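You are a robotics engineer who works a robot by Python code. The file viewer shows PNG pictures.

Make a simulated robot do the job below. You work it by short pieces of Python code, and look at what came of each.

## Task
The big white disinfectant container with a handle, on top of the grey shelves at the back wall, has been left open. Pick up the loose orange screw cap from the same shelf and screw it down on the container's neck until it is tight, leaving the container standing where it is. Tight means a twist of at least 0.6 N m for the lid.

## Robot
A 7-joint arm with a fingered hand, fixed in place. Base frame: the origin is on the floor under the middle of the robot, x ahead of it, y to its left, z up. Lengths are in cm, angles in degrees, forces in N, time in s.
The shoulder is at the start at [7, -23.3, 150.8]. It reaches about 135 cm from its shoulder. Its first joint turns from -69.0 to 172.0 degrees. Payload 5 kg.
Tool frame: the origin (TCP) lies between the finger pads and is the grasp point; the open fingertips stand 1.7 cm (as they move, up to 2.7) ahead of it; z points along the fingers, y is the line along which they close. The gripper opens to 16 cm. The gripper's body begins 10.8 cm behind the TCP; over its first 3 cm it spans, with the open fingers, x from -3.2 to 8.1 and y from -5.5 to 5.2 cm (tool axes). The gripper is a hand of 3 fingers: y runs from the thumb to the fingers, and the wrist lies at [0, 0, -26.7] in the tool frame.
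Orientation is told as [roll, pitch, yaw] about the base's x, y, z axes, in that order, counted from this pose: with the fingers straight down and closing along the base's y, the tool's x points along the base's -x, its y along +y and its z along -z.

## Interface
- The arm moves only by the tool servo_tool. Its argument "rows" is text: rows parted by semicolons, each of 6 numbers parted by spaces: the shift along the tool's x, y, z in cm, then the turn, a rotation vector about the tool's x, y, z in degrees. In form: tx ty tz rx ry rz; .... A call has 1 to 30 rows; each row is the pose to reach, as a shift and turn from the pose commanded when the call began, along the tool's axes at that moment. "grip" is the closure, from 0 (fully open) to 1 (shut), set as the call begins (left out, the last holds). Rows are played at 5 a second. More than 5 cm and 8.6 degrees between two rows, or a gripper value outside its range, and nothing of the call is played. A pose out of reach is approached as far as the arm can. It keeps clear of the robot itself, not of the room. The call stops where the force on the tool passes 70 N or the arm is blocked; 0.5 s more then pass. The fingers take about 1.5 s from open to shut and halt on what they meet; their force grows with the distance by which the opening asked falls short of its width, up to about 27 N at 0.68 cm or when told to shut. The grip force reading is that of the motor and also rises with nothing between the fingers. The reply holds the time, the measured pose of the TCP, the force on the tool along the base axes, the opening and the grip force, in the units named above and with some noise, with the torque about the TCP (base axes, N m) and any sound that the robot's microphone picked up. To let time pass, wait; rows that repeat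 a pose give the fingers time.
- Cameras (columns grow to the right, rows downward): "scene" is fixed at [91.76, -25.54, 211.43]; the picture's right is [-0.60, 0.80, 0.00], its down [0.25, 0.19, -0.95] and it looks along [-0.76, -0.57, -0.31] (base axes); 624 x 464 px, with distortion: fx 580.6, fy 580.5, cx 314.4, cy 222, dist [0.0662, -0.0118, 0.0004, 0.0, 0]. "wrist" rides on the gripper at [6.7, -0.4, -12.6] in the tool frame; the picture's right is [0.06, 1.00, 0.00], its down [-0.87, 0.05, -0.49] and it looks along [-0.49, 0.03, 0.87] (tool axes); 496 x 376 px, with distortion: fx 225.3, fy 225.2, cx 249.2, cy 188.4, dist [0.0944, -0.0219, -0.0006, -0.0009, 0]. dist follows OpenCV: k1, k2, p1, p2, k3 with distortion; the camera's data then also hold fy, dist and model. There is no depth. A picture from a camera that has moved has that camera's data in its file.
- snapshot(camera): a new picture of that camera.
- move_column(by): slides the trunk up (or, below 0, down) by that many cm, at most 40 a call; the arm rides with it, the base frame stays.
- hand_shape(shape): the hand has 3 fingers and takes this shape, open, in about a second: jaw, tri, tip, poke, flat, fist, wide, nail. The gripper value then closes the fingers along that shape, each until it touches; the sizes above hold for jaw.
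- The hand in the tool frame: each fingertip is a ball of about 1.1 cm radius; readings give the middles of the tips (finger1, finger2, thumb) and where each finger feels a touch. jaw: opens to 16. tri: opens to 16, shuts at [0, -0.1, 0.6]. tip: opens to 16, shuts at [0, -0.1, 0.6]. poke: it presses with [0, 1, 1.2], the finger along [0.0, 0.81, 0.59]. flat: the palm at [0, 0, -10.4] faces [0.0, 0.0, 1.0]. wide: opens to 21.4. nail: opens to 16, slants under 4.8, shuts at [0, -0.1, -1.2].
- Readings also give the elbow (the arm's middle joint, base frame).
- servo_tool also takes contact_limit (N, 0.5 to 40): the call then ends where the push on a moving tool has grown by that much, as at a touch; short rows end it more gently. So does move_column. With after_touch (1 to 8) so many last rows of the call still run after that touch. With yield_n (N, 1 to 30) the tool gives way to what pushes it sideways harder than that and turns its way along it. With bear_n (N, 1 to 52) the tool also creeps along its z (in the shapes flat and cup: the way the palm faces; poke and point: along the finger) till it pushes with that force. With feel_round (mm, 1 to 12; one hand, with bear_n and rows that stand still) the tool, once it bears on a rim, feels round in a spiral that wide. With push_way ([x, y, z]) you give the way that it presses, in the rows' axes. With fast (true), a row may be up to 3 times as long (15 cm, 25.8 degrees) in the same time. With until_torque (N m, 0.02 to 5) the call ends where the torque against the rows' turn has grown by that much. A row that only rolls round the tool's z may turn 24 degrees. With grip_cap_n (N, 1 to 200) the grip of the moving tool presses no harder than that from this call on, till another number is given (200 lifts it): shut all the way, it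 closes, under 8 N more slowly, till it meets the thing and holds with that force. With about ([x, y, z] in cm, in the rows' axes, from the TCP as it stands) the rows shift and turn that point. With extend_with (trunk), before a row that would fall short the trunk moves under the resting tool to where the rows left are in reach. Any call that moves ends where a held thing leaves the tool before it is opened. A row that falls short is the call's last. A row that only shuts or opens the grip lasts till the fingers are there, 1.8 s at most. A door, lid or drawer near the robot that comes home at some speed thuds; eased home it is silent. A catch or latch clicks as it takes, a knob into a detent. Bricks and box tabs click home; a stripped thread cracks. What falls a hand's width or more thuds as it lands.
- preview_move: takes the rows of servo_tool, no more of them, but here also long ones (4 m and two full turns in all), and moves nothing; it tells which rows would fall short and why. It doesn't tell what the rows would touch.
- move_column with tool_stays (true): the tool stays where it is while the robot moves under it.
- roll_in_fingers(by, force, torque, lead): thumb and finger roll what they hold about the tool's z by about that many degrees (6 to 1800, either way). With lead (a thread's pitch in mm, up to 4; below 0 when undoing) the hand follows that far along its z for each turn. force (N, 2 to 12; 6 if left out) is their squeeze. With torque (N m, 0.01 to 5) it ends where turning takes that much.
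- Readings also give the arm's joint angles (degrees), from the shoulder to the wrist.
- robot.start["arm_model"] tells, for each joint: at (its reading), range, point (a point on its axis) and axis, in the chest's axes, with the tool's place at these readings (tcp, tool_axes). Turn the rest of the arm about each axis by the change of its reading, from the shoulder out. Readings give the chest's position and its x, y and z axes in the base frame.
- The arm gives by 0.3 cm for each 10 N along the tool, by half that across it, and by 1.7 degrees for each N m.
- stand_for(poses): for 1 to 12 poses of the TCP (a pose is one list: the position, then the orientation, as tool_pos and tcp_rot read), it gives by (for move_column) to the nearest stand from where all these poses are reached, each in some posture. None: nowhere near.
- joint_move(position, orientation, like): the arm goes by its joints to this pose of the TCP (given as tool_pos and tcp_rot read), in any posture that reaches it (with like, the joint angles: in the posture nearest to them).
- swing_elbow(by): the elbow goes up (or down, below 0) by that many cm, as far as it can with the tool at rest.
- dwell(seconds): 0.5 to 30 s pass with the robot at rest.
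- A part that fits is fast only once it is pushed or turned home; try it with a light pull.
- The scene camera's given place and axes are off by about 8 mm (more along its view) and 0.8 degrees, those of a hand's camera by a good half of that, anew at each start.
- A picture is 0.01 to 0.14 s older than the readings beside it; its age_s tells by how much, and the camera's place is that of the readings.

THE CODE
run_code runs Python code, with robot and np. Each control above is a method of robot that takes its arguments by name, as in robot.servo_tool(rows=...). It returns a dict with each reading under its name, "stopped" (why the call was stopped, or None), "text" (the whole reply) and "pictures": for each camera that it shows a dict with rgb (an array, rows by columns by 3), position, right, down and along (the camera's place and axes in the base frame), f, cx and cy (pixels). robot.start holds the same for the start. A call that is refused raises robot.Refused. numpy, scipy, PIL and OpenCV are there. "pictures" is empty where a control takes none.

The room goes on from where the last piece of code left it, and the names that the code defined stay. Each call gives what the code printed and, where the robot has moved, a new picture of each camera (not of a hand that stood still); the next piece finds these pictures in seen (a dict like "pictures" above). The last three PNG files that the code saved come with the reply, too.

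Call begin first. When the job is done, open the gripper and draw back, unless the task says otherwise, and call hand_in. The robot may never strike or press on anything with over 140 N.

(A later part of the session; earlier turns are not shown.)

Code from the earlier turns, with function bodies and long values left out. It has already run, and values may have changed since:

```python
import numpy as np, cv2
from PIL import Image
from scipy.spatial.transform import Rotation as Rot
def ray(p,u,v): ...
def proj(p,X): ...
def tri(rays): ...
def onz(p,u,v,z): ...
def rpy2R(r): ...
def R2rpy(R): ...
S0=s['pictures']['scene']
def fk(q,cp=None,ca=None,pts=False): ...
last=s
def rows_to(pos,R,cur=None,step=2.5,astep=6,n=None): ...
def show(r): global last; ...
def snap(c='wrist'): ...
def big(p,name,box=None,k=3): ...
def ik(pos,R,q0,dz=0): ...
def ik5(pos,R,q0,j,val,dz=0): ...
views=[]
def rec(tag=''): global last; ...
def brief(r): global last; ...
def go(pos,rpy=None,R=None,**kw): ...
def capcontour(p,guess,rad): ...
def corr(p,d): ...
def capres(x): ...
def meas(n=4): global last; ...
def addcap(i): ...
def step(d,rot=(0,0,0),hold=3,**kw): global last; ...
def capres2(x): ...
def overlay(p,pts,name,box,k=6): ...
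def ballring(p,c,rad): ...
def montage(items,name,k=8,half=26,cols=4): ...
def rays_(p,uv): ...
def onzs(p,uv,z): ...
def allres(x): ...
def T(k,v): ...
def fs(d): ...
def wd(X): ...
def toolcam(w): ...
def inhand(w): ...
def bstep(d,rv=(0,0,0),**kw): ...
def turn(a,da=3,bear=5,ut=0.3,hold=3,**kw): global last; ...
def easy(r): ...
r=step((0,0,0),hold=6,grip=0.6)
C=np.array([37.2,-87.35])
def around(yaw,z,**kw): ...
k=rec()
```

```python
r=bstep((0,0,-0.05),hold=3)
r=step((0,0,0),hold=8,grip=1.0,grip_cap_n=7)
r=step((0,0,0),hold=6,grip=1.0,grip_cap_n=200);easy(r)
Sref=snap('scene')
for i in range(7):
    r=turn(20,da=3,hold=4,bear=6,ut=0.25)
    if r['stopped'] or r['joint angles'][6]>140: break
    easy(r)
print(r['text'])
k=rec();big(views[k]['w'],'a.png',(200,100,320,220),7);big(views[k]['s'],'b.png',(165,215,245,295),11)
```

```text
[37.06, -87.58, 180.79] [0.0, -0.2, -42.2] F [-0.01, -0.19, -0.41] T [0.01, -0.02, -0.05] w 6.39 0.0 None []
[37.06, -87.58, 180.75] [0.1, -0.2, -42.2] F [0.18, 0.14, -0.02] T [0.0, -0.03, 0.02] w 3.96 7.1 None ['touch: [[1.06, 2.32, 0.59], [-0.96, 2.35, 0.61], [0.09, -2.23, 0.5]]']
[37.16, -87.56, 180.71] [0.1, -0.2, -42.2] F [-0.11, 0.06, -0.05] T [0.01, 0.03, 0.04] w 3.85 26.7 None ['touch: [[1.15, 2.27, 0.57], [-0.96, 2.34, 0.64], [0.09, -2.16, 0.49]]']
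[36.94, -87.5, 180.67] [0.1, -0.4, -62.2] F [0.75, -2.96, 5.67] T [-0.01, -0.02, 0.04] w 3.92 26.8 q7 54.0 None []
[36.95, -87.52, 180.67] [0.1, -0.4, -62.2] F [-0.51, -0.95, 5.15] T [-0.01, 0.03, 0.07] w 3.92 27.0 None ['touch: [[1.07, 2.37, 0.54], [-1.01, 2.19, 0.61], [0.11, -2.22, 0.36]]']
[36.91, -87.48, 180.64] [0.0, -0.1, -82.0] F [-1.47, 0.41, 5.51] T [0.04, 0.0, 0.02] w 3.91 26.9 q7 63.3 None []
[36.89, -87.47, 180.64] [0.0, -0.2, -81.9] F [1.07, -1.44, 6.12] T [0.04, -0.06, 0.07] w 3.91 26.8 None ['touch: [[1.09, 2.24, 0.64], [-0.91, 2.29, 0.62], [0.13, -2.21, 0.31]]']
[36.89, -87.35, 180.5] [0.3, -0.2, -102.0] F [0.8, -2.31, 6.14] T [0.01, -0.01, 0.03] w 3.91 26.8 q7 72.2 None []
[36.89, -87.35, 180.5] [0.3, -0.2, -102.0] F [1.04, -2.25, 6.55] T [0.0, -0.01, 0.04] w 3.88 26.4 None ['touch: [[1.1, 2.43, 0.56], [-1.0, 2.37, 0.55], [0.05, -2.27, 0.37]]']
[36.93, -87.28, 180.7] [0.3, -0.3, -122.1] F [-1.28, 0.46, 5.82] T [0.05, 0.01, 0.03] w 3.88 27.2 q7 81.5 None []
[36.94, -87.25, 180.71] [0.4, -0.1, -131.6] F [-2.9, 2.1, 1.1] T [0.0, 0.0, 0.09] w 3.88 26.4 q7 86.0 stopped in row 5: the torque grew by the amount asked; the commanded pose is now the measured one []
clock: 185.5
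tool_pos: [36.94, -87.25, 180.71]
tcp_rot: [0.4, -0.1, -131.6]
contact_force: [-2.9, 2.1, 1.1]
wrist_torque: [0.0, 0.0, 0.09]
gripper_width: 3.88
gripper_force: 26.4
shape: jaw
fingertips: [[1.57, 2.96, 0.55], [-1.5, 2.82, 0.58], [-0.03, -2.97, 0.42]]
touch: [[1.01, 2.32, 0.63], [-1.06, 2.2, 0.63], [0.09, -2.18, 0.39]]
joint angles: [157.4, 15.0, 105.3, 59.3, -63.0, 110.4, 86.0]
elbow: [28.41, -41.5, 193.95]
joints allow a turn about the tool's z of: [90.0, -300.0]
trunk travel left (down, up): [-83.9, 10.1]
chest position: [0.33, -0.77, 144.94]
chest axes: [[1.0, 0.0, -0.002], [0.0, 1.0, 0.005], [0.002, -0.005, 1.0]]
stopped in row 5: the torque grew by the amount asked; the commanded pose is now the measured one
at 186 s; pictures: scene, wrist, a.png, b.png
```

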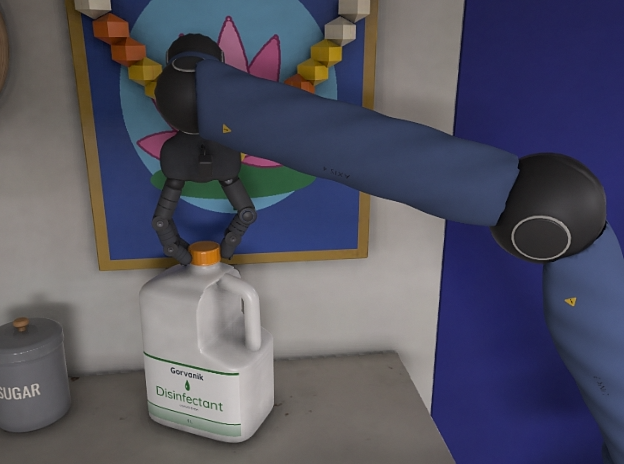

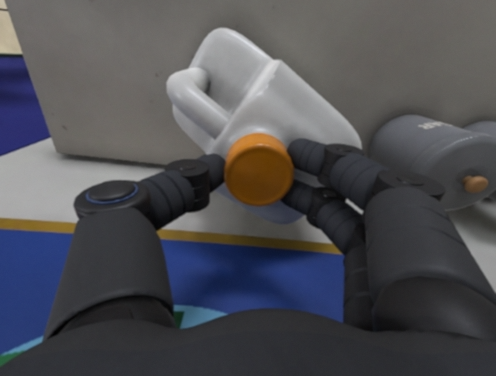

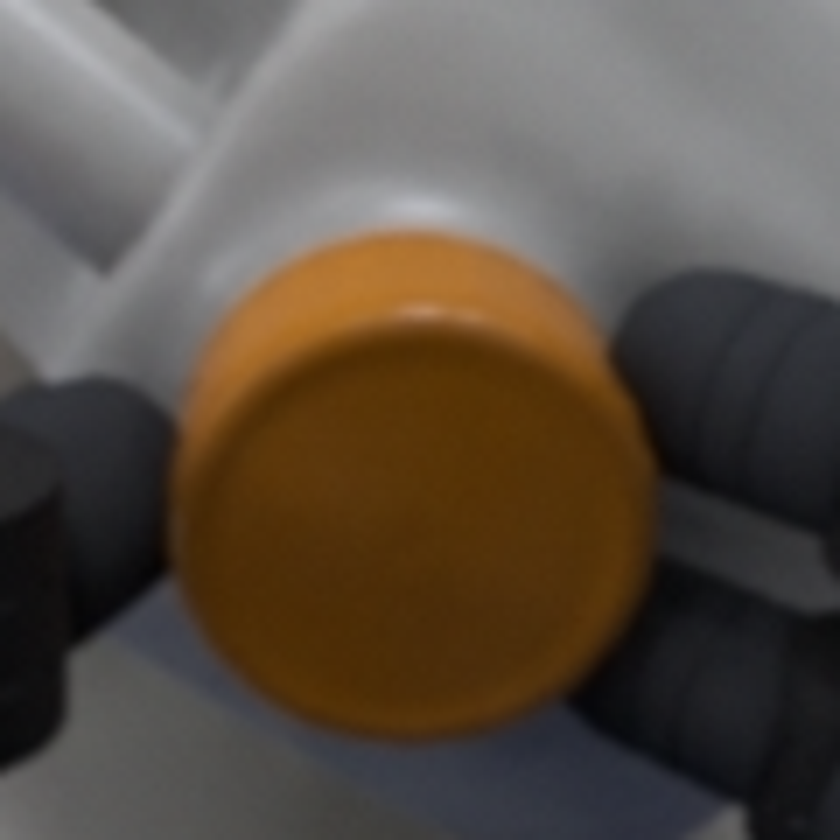

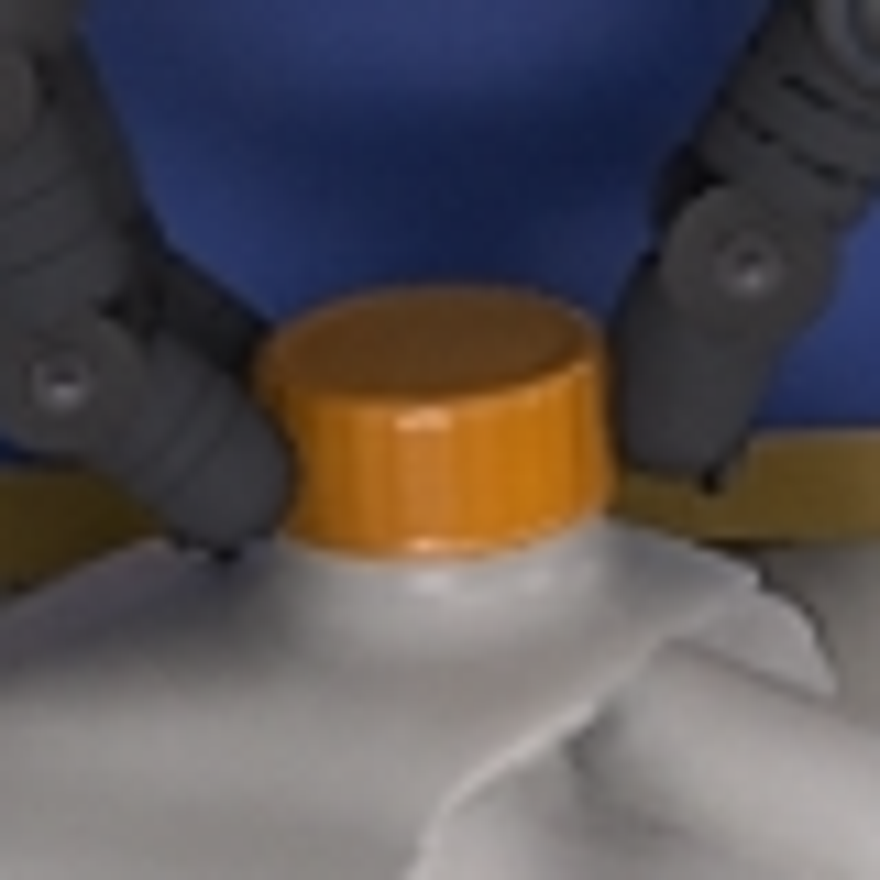

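```python
def jugshift(ref=Sref):
    sc=snap('scene')
    g=lambda p:cv2.cvtColor(p['rgb'],cv2.COLOR_RGB2GRAY).astype(np.float32)
    out=[]
    for b in ((150,362,230,425),(232,290,275,360)):
        A_=g(ref)[b[1]:b[3],b[0]:b[2]];B_=g(sc)[b[1]:b[3],b[0]:b[2]]
        out.append(cv2.phaseCorrelate(A_,B_,cv2.createHanningWindow(A_.shape[::-1],cv2.CV_32F))[0])
    return np.array(out).ravel()
for i in range(8):
    r=turn(2,da=1,hold=4,bear=7,ut=None)
    print('   jug',jugshift())
    if r['stopped'] or r['wrist_torque'][2]>0.5: break
meas(3)
```

```text
[36.91, -87.14, 180.68] [0.5, -0.2, -133.4] F [-1.26, -0.3, 6.42] T [-0.01, 0.02, 0.29] w 3.9 27.3 q7 86.8 None []
   jug [ 0.   -0.02  0.35 -0.01]
[36.93, -87.12, 180.67] [0.2, -0.3, -135.0] F [-1.47, -0.33, 7.09] T [-0.01, 0.02, 0.42] w 3.9 26.9 q7 87.7 None []
   jug [ 0.01 -0.    0.47 -0.07]
[36.94, -87.11, 180.66] [0.6, -0.1, -137.1] F [-2.2, 0.21, 7.55] T [0.04, 0.01, 0.46] w 3.9 26.3 q7 88.6 None []
   jug [-0.02  0.01  0.39 -0.12]
[36.95, -87.1, 180.65] [0.6, -0.2, -139.3] F [-0.62, 1.15, 6.14] T [0.03, -0.05, 0.51] w 3.9 27.4 q7 89.8 None []
   jug [0.01 0.01 0.41 0.05]
pos [ 36.95 -87.1  180.65] rot [   0.6   -0.2 -139.3] F [0.2  1.69 6.3 ] T [ 0.   -0.01  0.51] w 3.9 27.5 q [155.8, 15.2, 103.0, 58.9, -65.0, 112.5, 89.8] 0
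at 193 s; pictures: scene, wrist
```

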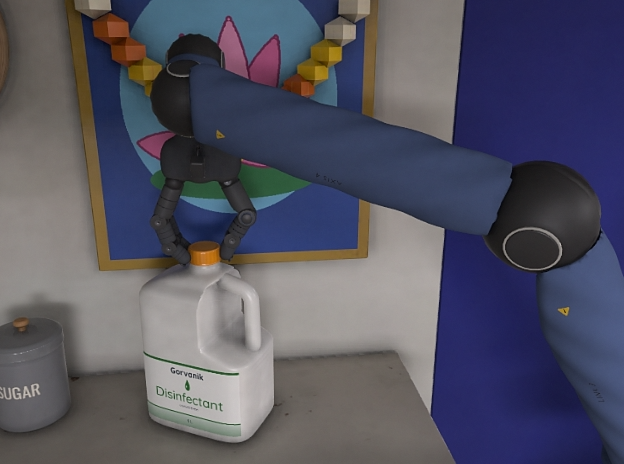

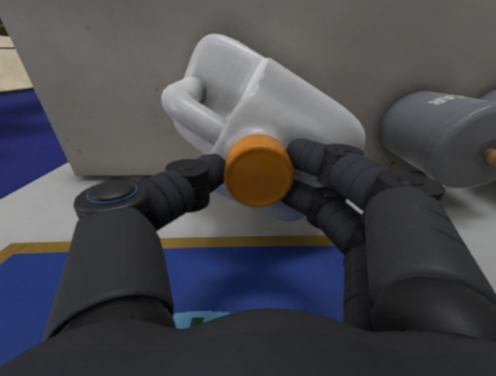

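```python
for i in range(9):
    r=turn(2,da=1,hold=4,bear=7,ut=None)
    js=jugshift();print('   jug',js)
    if r['stopped'] or r['wrist_torque'][2]>0.8 or abs(js[0])>2: break
meas(3);print(last['text'])
k=rec();big(views[k]['w'],'a.png',(200,100,320,220),7);big(views[k]['s'],'b.png',(165,215,245,295),11)
```

```text
[36.96, -87.09, 180.63] [0.5, -0.2, -140.9] F [-0.23, 1.63, 6.76] T [-0.01, -0.04, 0.52] w 3.9 27.0 q7 90.7 None []
   jug [-0.01  0.02  0.43 -0.07]
[37.05, -87.11, 180.52] [0.5, 0.0, -142.9] F [0.89, 0.73, 6.99] T [0.0, 0.0, 0.54] w 3.9 27.0 q7 91.9 None []
   jug [-0.01 -0.    0.39 -0.1 ]
[37.08, -87.11, 180.51] [0.6, -0.1, -145.0] F [0.74, 1.46, 6.68] T [-0.04, 0.03, 0.67] w 3.9 27.1 q7 92.9 None []
   jug [-0.    0.    0.48 -0.06]
[36.95, -87.19, 180.47] [0.7, -0.3, -146.8] F [0.89, 0.54, 6.8] T [-0.09, 0.0, 0.66] w 3.88 27.4 q7 93.8 None []
   jug [-0.03  0.    0.48 -0.01]
[36.98, -87.19, 180.46] [0.7, 0.1, -148.7] F [0.47, 0.83, 6.97] T [-0.02, 0.02, 0.66] w 3.89 26.7 q7 94.9 None []
   jug [-0.02 -0.02  0.55  0.03]
[36.97, -87.18, 180.46] [0.9, 0.0, -150.6] F [0.08, 0.88, 6.77] T [-0.06, -0.02, 0.72] w 3.89 26.8 q7 96.1 None []
   jug [-0.87 -0.15  0.56  0.46]
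[36.97, -87.18, 180.45] [0.6, -0.1, -153.1] F [1.45, -0.59, 6.87] T [-0.13, -0.08, 0.58] w 3.91 26.9 q7 98.9 None []
   jug [-2.18 -0.43 -0.35  0.6 ]
pos [ 36.95 -87.18 180.44] rot [   0.67   -0.1  -153.27] F [ 1.35 -0.46  7.88] T [-0.13 -0.06  0.51] w 3.9 27.3 q [154.4, 15.2, 101.1, 58.7, -66.5, 114.5, 100.8] 0
clock: 204.9
tool_pos: [36.95, -87.18, 180.44]
tcp_rot: [0.7, -0.1, -153.3]
contact_force: [1.1, 0.8, 9.5]
mean force: [0.83, -0.04, 8.48]
wrist_torque: [-0.13, -0.06, 0.52]
gripper_width: 3.9
gripper_force: 27.3
shape: jaw
fingertips: [[1.51, 2.89, 0.44], [-1.58, 2.9, 0.61], [-0.03, -2.97, 0.42]]
touch: [[1.24, 2.12, 0.53], [-1.19, 2.21, 0.59], [-0.01, -1.99, 0.38]]
joint angles: [154.4, 15.2, 101.1, 58.7, -66.5, 114.5, 100.8]
elbow: [31.0, -41.55, 192.69]
trunk travel left (down, up): [-83.9, 10.1]
chest position: [0.44, -0.64, 144.86]
chest axes: [[1.0, 0.0, -0.0026], [0.0, 1.0, 0.0044], [0.0026, -0.0044, 1.0]]
at 205 s; pictures: scene, wrist, a.png, b.png
```

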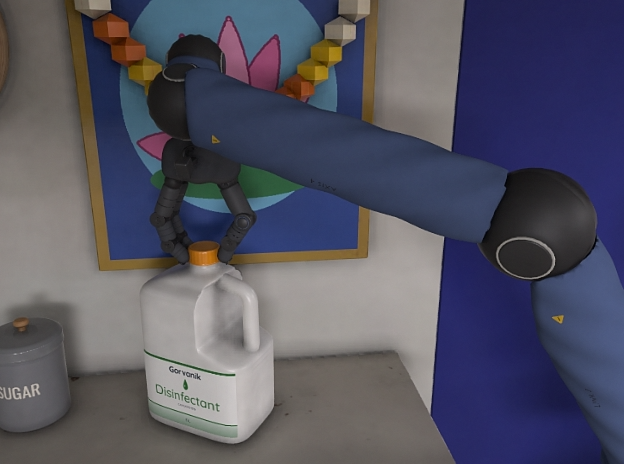

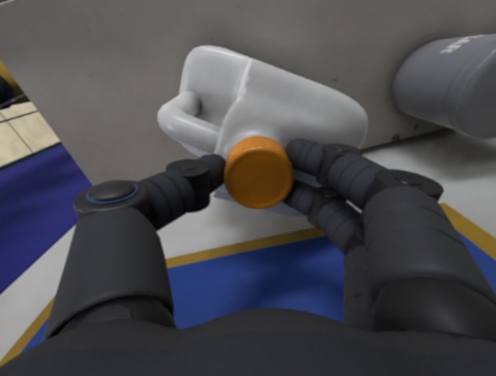

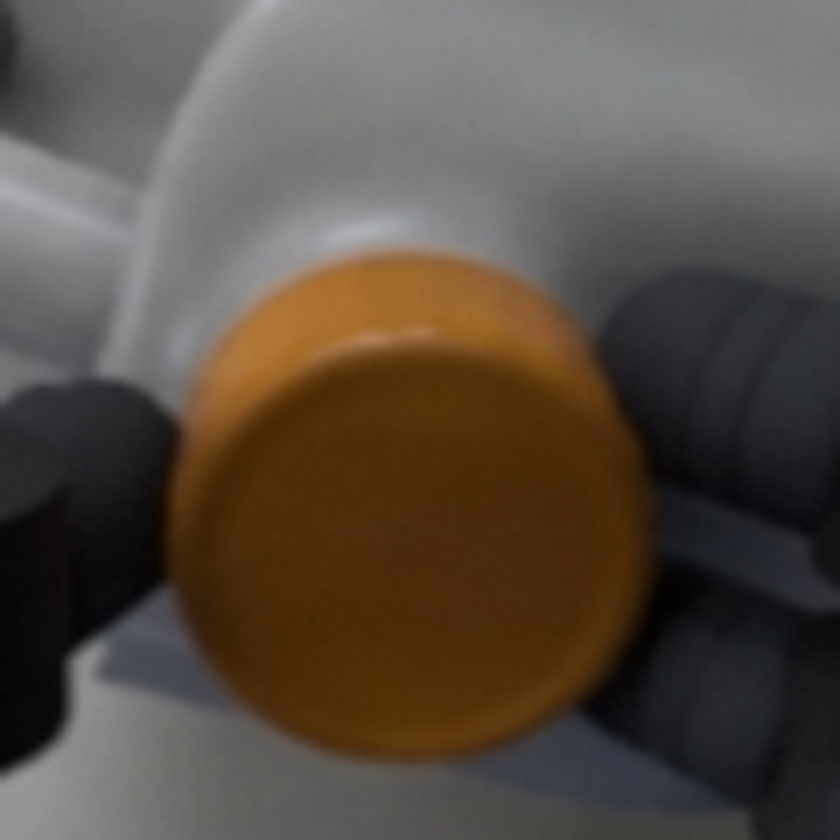

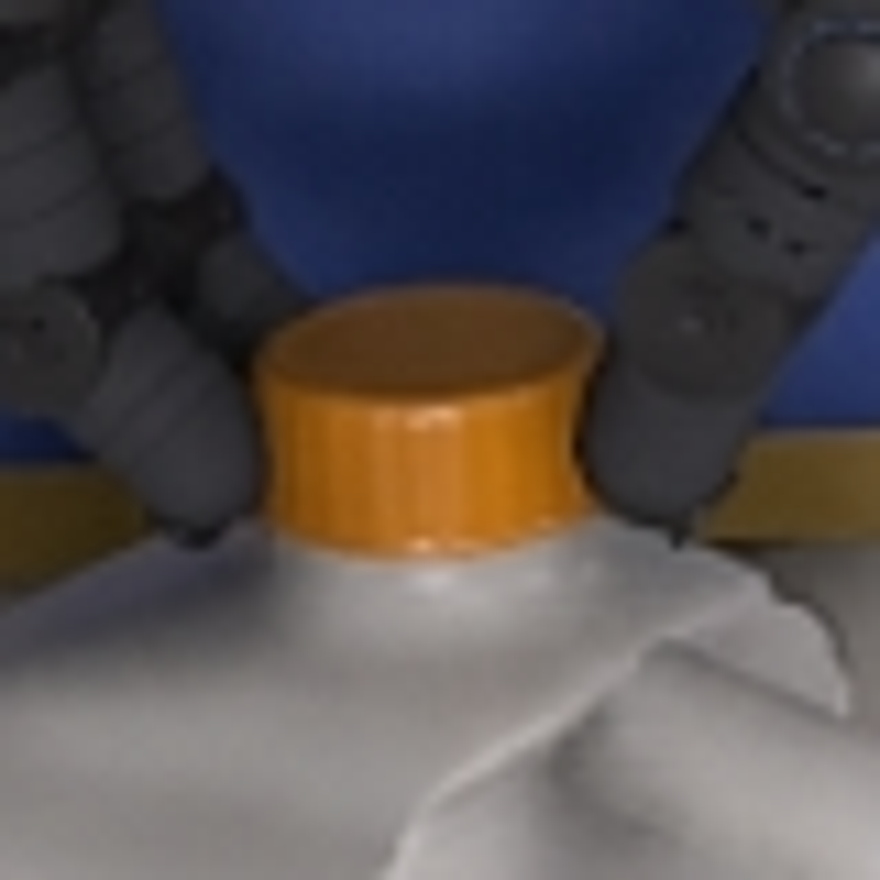

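```python
r=step((0,0,-0.15),rot=(0,0,-0.8),hold=4)
r=step((0,0,0),hold=6,grip=0.6);meas(2)
print(jugshift())
around(-115,180.9,astep=5,contact_limit=5);meas(2);k1=rec()
big(views[k1]['s'],'b.png',(165,215,245,295),11)
around(-62,180.8,astep=5,contact_limit=5);meas(3)
k=rec();print(inhand(views[k]['w']))
big(views[k]['w'],'a.png',(170,100,350,230),6)
```

```text
[36.95, -87.19, 180.47] [0.8, 0.2, -152.7] F [0.14, 1.91, 3.75] T [-0.08, -0.07, 0.36] w 3.9 26.8 None ['touch: [[1.25, 2.18, 0.54], [-1.19, 2.26, 0.62], [0.05, -2.15, 0.4]]']
[37.04, -87.23, 180.59] [0.7, 0.1, -152.2] F [-0.06, -0.18, -0.06] T [0.02, 0.01, -0.01] w 6.37 0.1 None []
pos [ 37.04 -87.23 180.59] rot [   0.7    0.1 -152.2] F [ 0.11  0.03 -0.08] T [-0.02  0.01  0.01] w 6.37 0.1 q [155.4, 15.0, 102.3, 59.1, -66.2, 113.4, 100.9] 0
[-2.29 -0.47 -0.4   0.61]
{'clock': 212.4, 'tool_pos': [36.92, -87.33, 180.71], 'tcp_rot': [0.0, 0.1, -116.1], 'contact_force': [-0.5, -0.3, -0.4], 'wrist_torque': [0.0, 0.0, 0.02], 'gripper_width': 6.37, 'gripper_force': 0.0, 'joint angles': [162.6, 14.3, 111.6, 61.7, -53.2, 103.9, 85.0], 'stopped': None}
pos [ 36.94 -87.34 180.7 ] rot [   0.1    0.1 -116.2] F [ 0.2   0.05 -0.07] T [ 0.03 -0.02  0.02] w 6.37 0.1 q [162.6, 14.3, 111.6, 61.7, -53.3, 103.9, 85.0] 0
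{'clock': 216.5, 'tool_pos': [37.03, -87.55, 180.66], 'tcp_rot': [-0.3, 0.5, -61.9], 'contact_force': [-0.1, -0.7, 0.3], 'wrist_torque': [-0.04, -0.03, 0.03], 'gripper_width': 6.37, 'gripper_force': 0.1, 'joint angles': [168.5, 13.6, 115.6, 65.4, -29.7, 98.7, 57.5], 'stopped': None}
pos [ 37.04 -87.49 180.78] rot [ -0.3   0.4 -62. ] F [-0.27 -0.23 -0.04] T [-0.03 -0.01  0.  ] w 6.37 0.0 q [168.5, 13.6, 115.7, 65.5, -29.8, 98.6, 57.5] 0
(array([-0.06,  0.09, -0.32]), np.float64(0.8562211020419568))
at 219 s; pictures: scene, wrist, b.png, a.png
```

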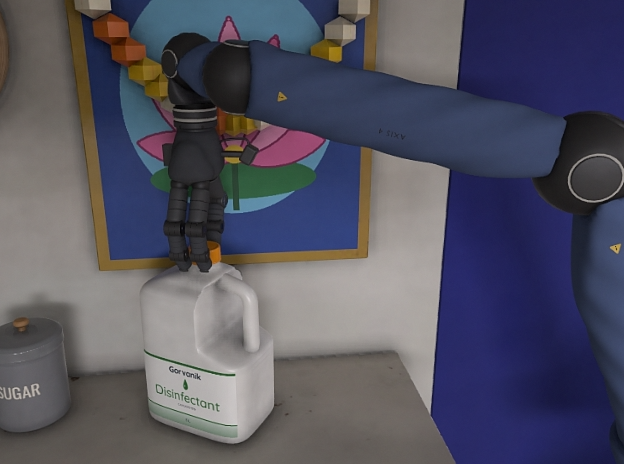

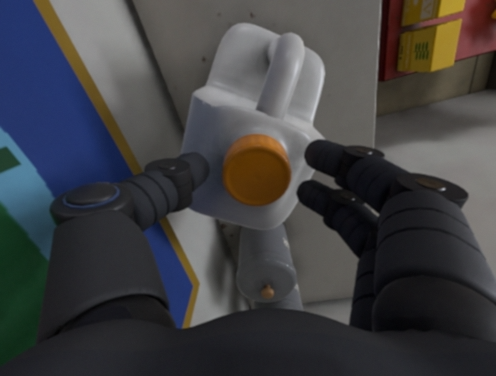

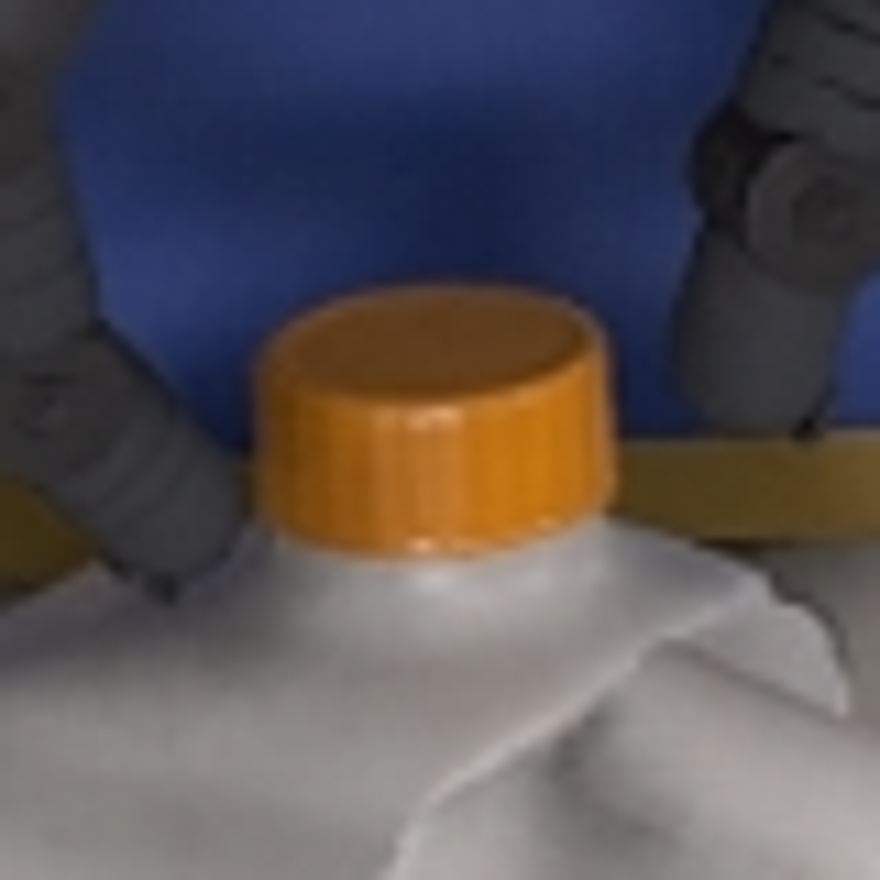

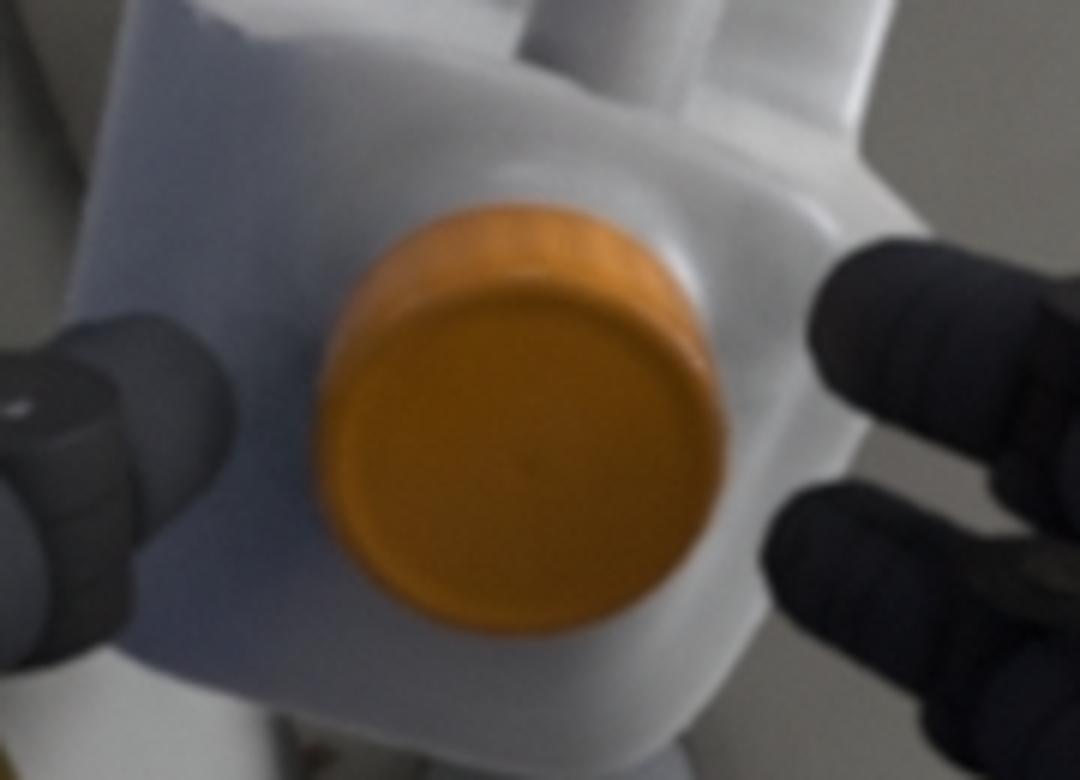

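```python
Rc=rpy2R(last['tcp_rot']);rv=Rot.from_matrix(Rc.T@rpy2R((0,0,-62))).as_rotvec(degrees=True)
r=step((-0.06,-0.17,0.05),rot=rv,hold=5)
print(inhand(snap()))
r=step((0,0,0),hold=8,grip=1.0,grip_cap_n=7)
r=step((0,0,0),hold=6,grip=1.0,grip_cap_n=200);easy(r)
r=step((0,0,0),hold=8,bear_n=15)
print(inhand(snap()))
Sref2=snap('scene')
for i in range(7):
    r=turn(2,da=1,hold=2,bear=15,ut=None)
    js=jugshift(Sref2);print('   jug',js,r['text'].split('touch: ')[1].split('\n')[0])
    if r['stopped'] or r['wrist_torque'][2]>0.8 or abs(js[0])>1.0: break
meas(2)
k=rec();big(views[k]['w'],'a.png',(200,100,320,220),7);big(views[k]['s'],'b.png',(165,215,245,295),11)
```

```text
[37.06, -87.61, 180.6] [0.4, -0.2, -61.8] F [0.09, -0.2, -0.03] T [-0.05, -0.01, 0.02] w 6.37 0.0 None []
(array([ 0.07,  0.19, -0.16]), np.float64(0.6567027450028036))
[37.03, -87.61, 180.61] [0.4, -0.2, -61.8] F [0.23, 0.02, 0.13] T [0.02, -0.06, -0.01] w 3.95 7.5 None ['touch: [[1.11, 2.4, 0.62], [-0.94, 2.35, 0.6], [0.27, -2.05, 0.5]]']
[37.02, -87.63, 180.55] [0.4, -0.2, -61.7] F [0.43, 0.06, 0.01] T [0.01, -0.06, 0.06] w 3.94 27.0 None ['touch: [[1.11, 2.4, 0.65], [-1.0, 2.27, 0.59], [0.09, -2.08, 0.4]]']
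[37.03, -87.6, 180.54] [0.4, -0.5, -61.8] F [1.05, -4.88, 13.62] T [0.0, -0.05, 0.04] w 3.97 26.5 None ['touch: [[1.07, 2.42, 0.64], [-1.05, 2.26, 0.54], [0.09, -2.15, 0.39]]']
(array([-0.03,  0.32,  0.9 ]), np.float64(1.608315483248532))
[37.02, -87.6, 180.54] [0.3, -0.3, -63.2] F [0.36, -4.79, 15.46] T [0.03, -0.09, 0.36] w 3.97 26.8 q7 58.1 None []
   jug [ 0.02 -0.01  0.58  0.  ] [[1.07, 2.4, 0.58], [-1.02, 2.31, 0.52], [0.21, -2.23, 0.41]]
[37.01, -87.6, 180.54] [0.4, -0.5, -64.6] F [0.19, -4.72, 15.28] T [0.02, 0.0, 0.59] w 3.97 26.8 q7 58.8 None []
   jug [ 0.   -0.02  0.51 -0.04] [[1.19, 2.33, 0.59], [-1.02, 2.31, 0.57], [0.18, -2.15, 0.39]]
[36.93, -87.49, 180.46] [0.2, -0.3, -66.6] F [-1.55, -2.83, 14.4] T [0.07, 0.01, 0.56] w 3.97 26.8 q7 59.7 None []
   jug [-0.4   0.02  0.49  0.35] [[1.27, 2.37, 0.58], [-0.95, 2.19, 0.52], [0.11, -2.16, 0.39]]
[36.92, -87.49, 180.45] [0.2, -0.4, -68.4] F [-2.88, -2.76, 15.13] T [0.07, 0.01, 0.78] w 3.97 27.0 q7 60.6 None []
   jug [-0.39  0.05  0.52  0.31] [[1.33, 2.35, 0.61], [-0.98, 2.21, 0.46], [0.12, -2.19, 0.35]]
[36.94, -87.47, 180.45] [0.0, -0.6, -70.5] F [-1.64, -2.09, 15.31] T [0.08, 0.01, 0.76] w 3.97 26.7 q7 61.6 None []
   jug [-1.04 -0.03  0.01  0.8 ] [[1.27, 2.33, 0.61], [-1.11, 2.19, 0.51], [0.17, -2.21, 0.38]]
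pos [ 36.94 -87.47 180.45] rot [  0.   -0.6 -70.5] F [-1.49 -1.71 14.82] T [0.06 0.03 0.77] w 3.97 27.7 q [168.4, 13.8, 116.3, 65.5, -34.8, 97.7, 61.6] 0
at 232 s; pictures: scene, wrist, a.png, b.png
```

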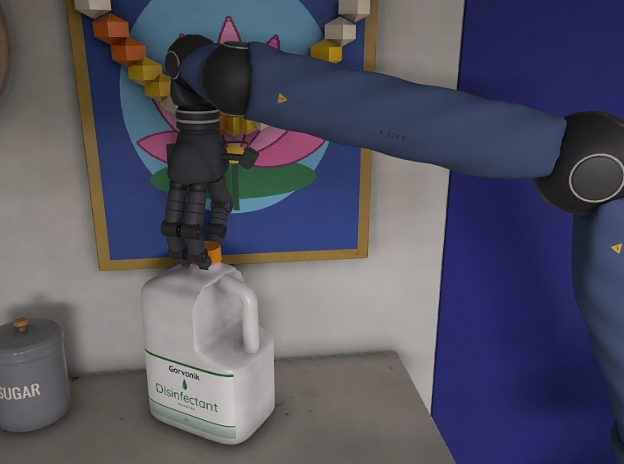

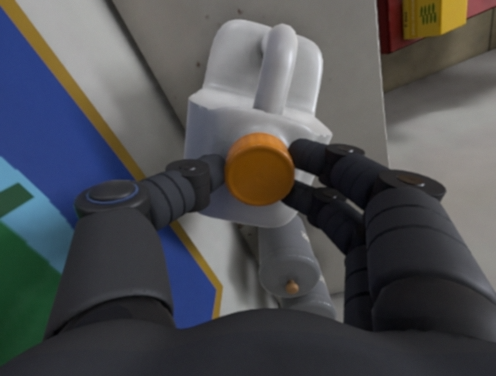

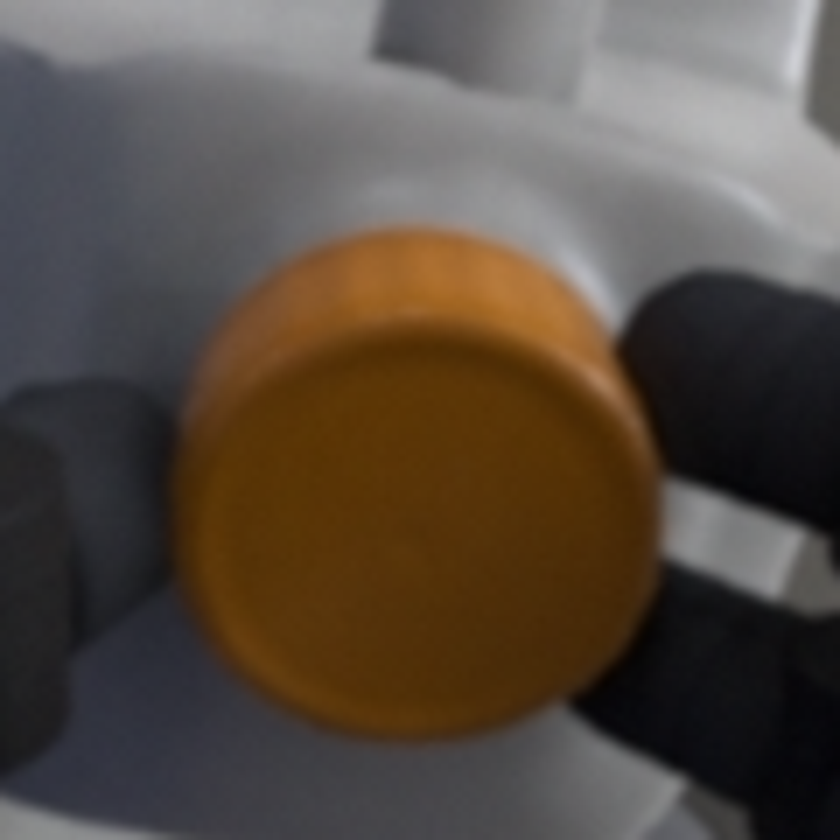

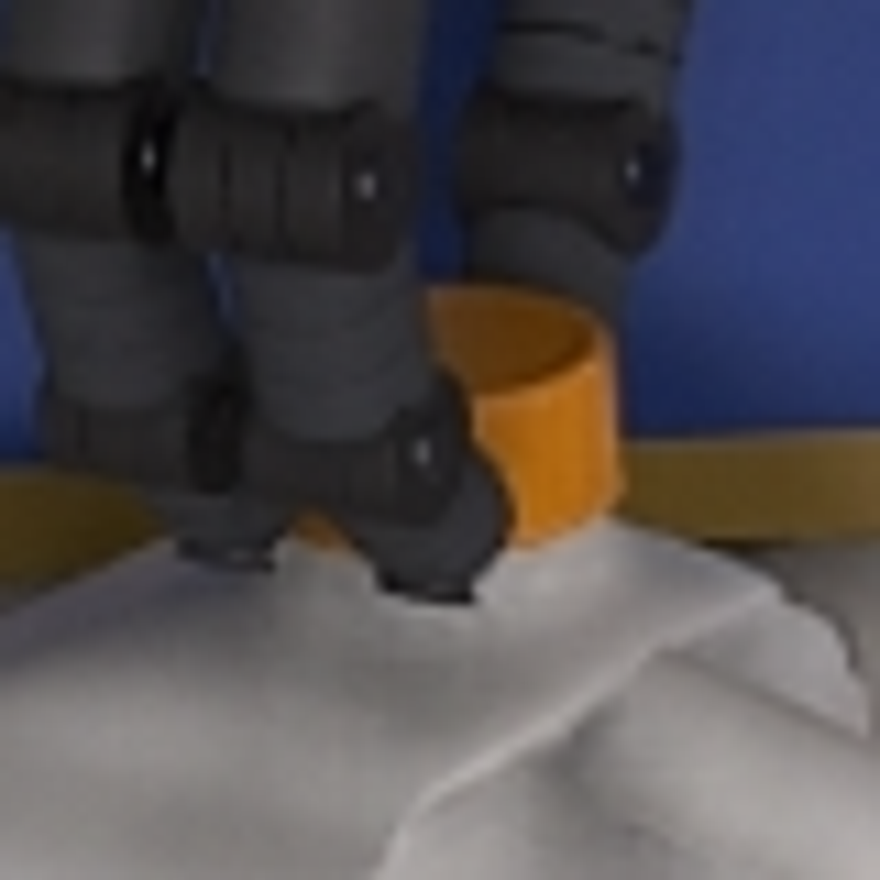

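```python
r=step((0,0,-0.35),rot=(0,0,-1.1),hold=5)
r=step((0,0,0),hold=6,grip=0.58);meas(2)
around(-48,181.2,astep=5,contact_limit=5)
around(-48,184.3,step=0.7,contact_limit=4)
go((45,-77,185),(0,0,-48),step=1.5,contact_limit=6)
go((46,-72,191),(0,0,-90),step=1.5,grip=0.0)
meas(2);k=rec()
big(views[k]['w'],'a.png',k=2);big(views[k]['s'],'b.png',(110,220,310,460),5)
```

```text
[36.98, -87.49, 180.48] [0.0, -0.1, -69.9] F [-0.88, 0.02, 7.89] T [0.09, 0.01, 0.56] w 3.95 26.7 None ['touch: [[1.21, 2.44, 0.59], [-1.06, 2.18, 0.57], [0.11, -2.17, 0.41]]']
[36.92, -87.37, 180.56] [0.0, 0.0, -69.9] F [-0.03, -0.39, 0.62] T [0.0, 0.01, -0.03] w 6.66 0.0 None []
pos [ 36.92 -87.37 180.56] rot [  0.    0.  -69.9] F [ 0.23 -0.03 -0.02] T [0.01 0.01 0.01] w 6.66 0.2 q [168.3, 13.6, 115.9, 65.5, -34.3, 98.2, 61.1] 0
{'clock': 238.4, 'tool_pos': [37.13, -87.74, 180.87], 'tcp_rot': [0.1, -0.2, -48.8], 'contact_force': [0.5, -0.8, -0.4], 'wrist_torque': [-0.03, -0.02, 0.01], 'gripper_width': 6.66, 'gripper_force': 0.1, 'joint angles': [170.0, 13.7, 116.3, 65.9, -24.4, 97.5, 50.3], 'stopped': None}
{'clock': 240.2, 'tool_pos': [37.03, -87.47, 184.16], 'tcp_rot': [0.0, -0.1, -48.0], 'contact_force': [-0.7, -0.2, 0.4], 'wrist_torque': [-0.02, 0.01, 0.01], 'gripper_width': 6.66, 'gripper_force': 0.1, 'joint angles': [168.8, 14.0, 114.4, 61.2, -22.6, 102.0, 49.5], 'stopped': None}
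{'clock': 245.8, 'tool_pos': [45.0, -77.01, 185.1], 'tcp_rot': [0.0, -0.1, -48.0], 'contact_force': [-0.2, -1.0, -0.1], 'wrist_torque': [-0.02, -0.01, 0.0], 'gripper_width': 6.67, 'gripper_force': 0.0, 'joint angles': [168.4, 7.0, 123.6, 67.0, -29.6, 101.9, 52.3], 'stopped': None}
{'clock': 248.6, 'tool_pos': [46.04, -71.91, 191.04], 'tcp_rot': [-0.1, 0.0, -90.1], 'contact_force': [-0.9, -0.3, -0.1], 'wrist_torque': [0.0, -0.04, 0.01], 'gripper_width': 15.89, 'gripper_force': 0.0, 'joint angles': [160.9, 2.9, 113.8, 60.1, -41.6, 114.9, 76.1], 'stopped': None}
pos [ 45.93 -71.94 191.06] rot [ -0.1   0.  -90.1] F [-0.22  0.05 -0.21] T [ 0.04 -0.01  0.  ] w 15.89 0.0 q [160.9, 2.9, 113.8, 60.1, -41.6, 114.9, 76.1] 0
at 250 s; pictures: scene, wrist, a.png, b.png
```

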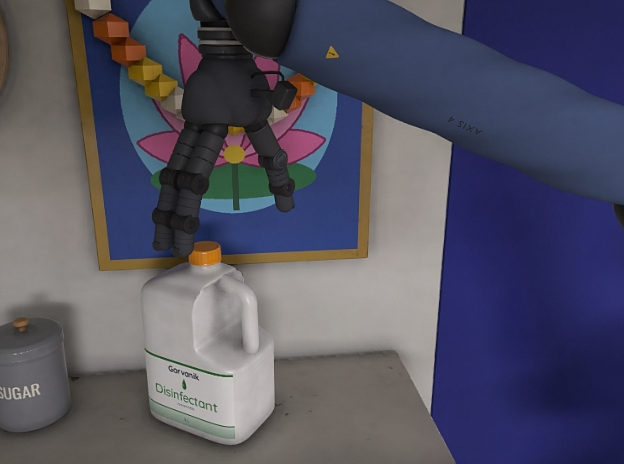

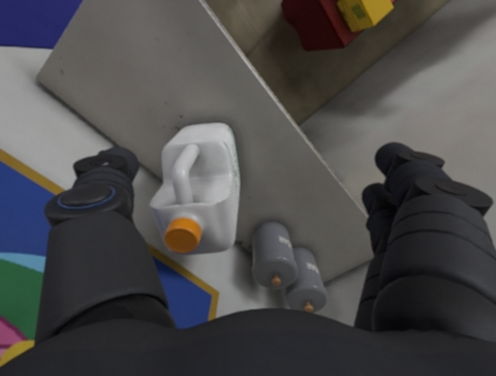

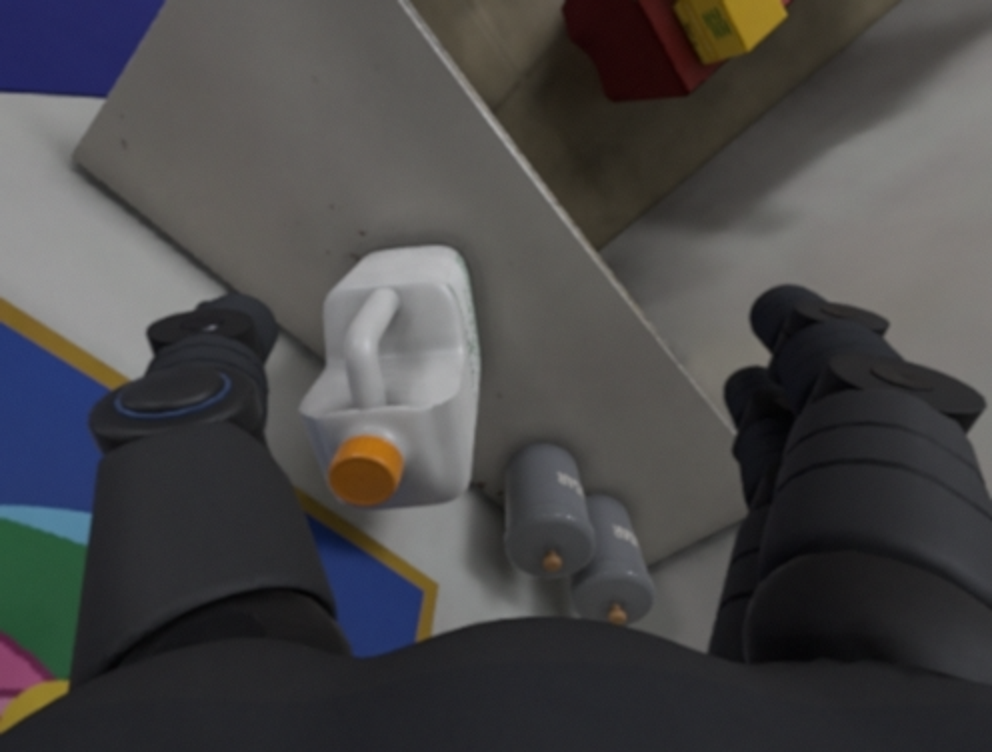

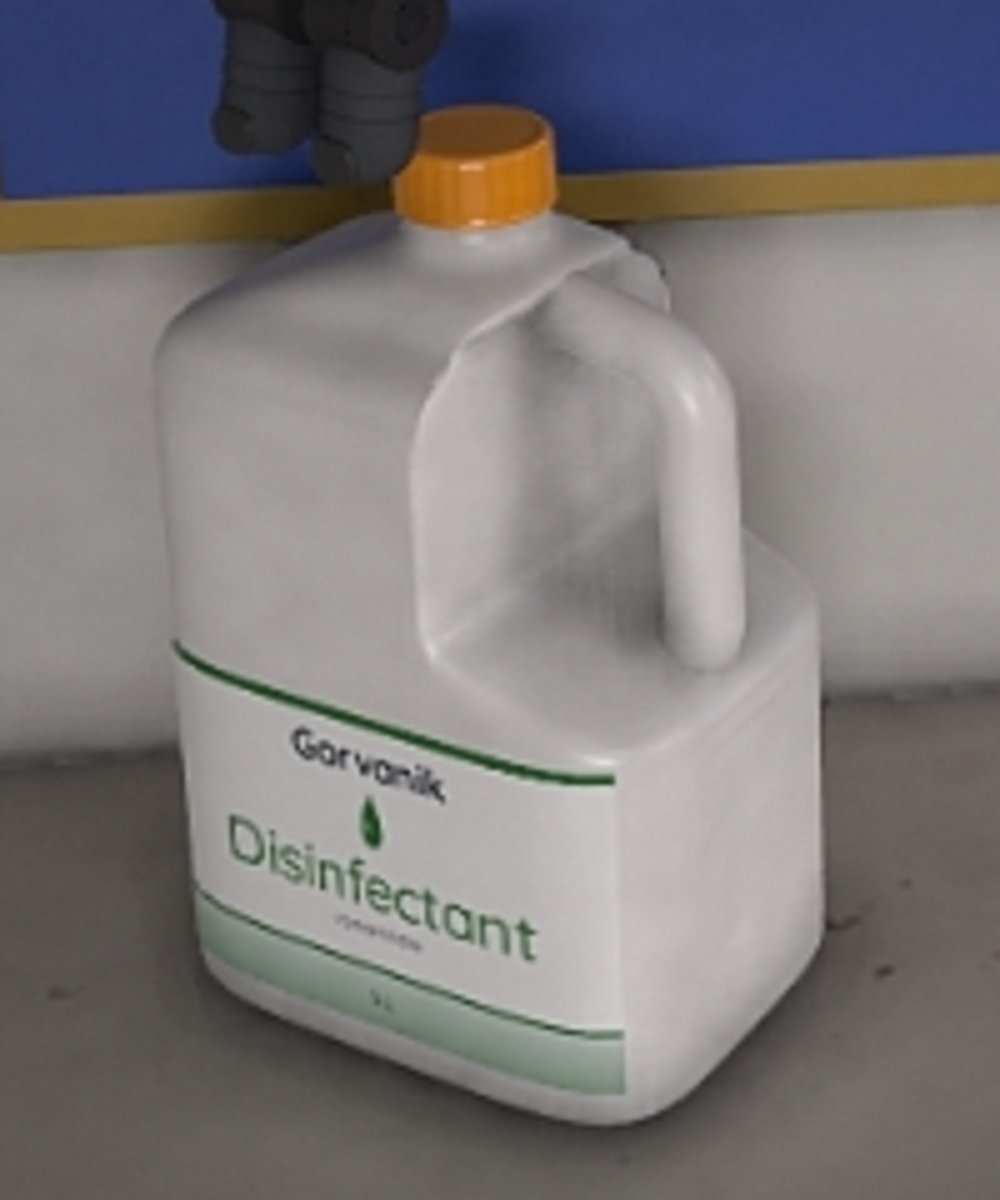

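```python
go((50,-58,196),(0,0,-90),step=2)
meas(2);sc=snap('scene')
Image.fromarray(np.hstack([S0['rgb'][:, :400],sc['rgb'][:, :400]])).resize((1600,928),Image.BICUBIC).save('a.png')
```

```text
{'clock': 252.7, 'tool_pos': [50.08, -57.99, 196.01], 'tcp_rot': [-0.1, 0.0, -90.1], 'contact_force': [0.4, -0.3, 0.1], 'wrist_torque': [-0.02, 0.01, -0.02], 'gripper_width': 15.89, 'gripper_force': 0.1, 'joint angles': [168.1, -4.1, 128.1, 63.3, -28.6, 115.1, 102.8], 'stopped': None}
pos [ 50.18 -58.08 195.91] rot [ -0.1   0.  -90.1] F [-0.05  0.01  0.18] T [0.02 0.02 0.  ] w 15.89 0.0 q [168.1, -4.1, 128.1, 63.1, -28.6, 115.2, 102.8] 0
at 254 s; pictures: scene, wrist, a.png
```

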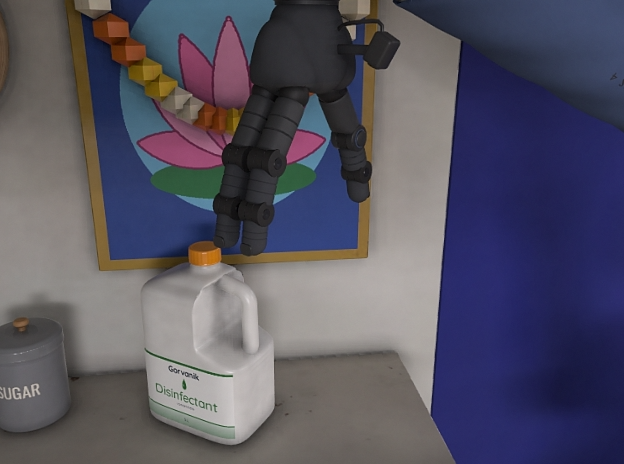

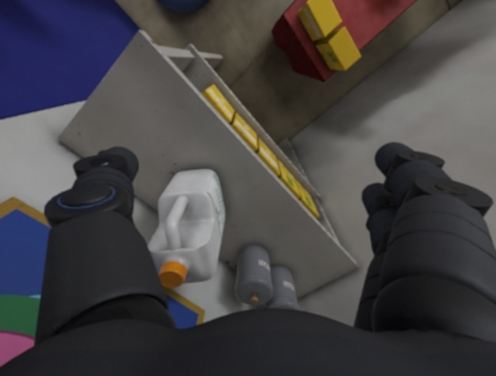

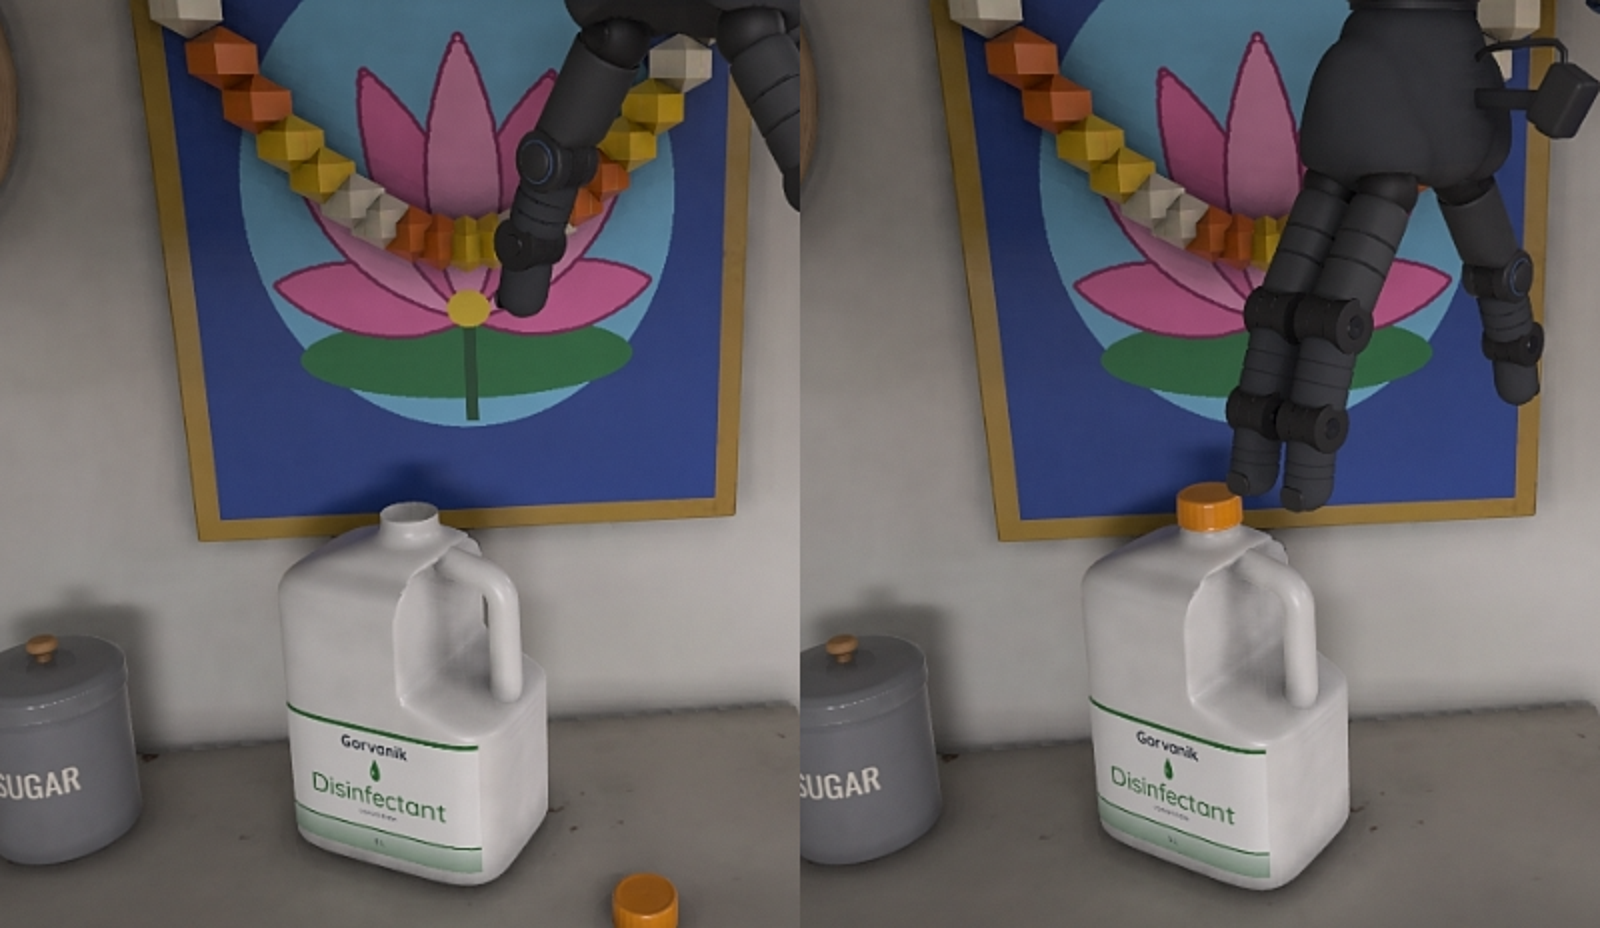

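Request:
hand_in()

```text
Handed in.
```

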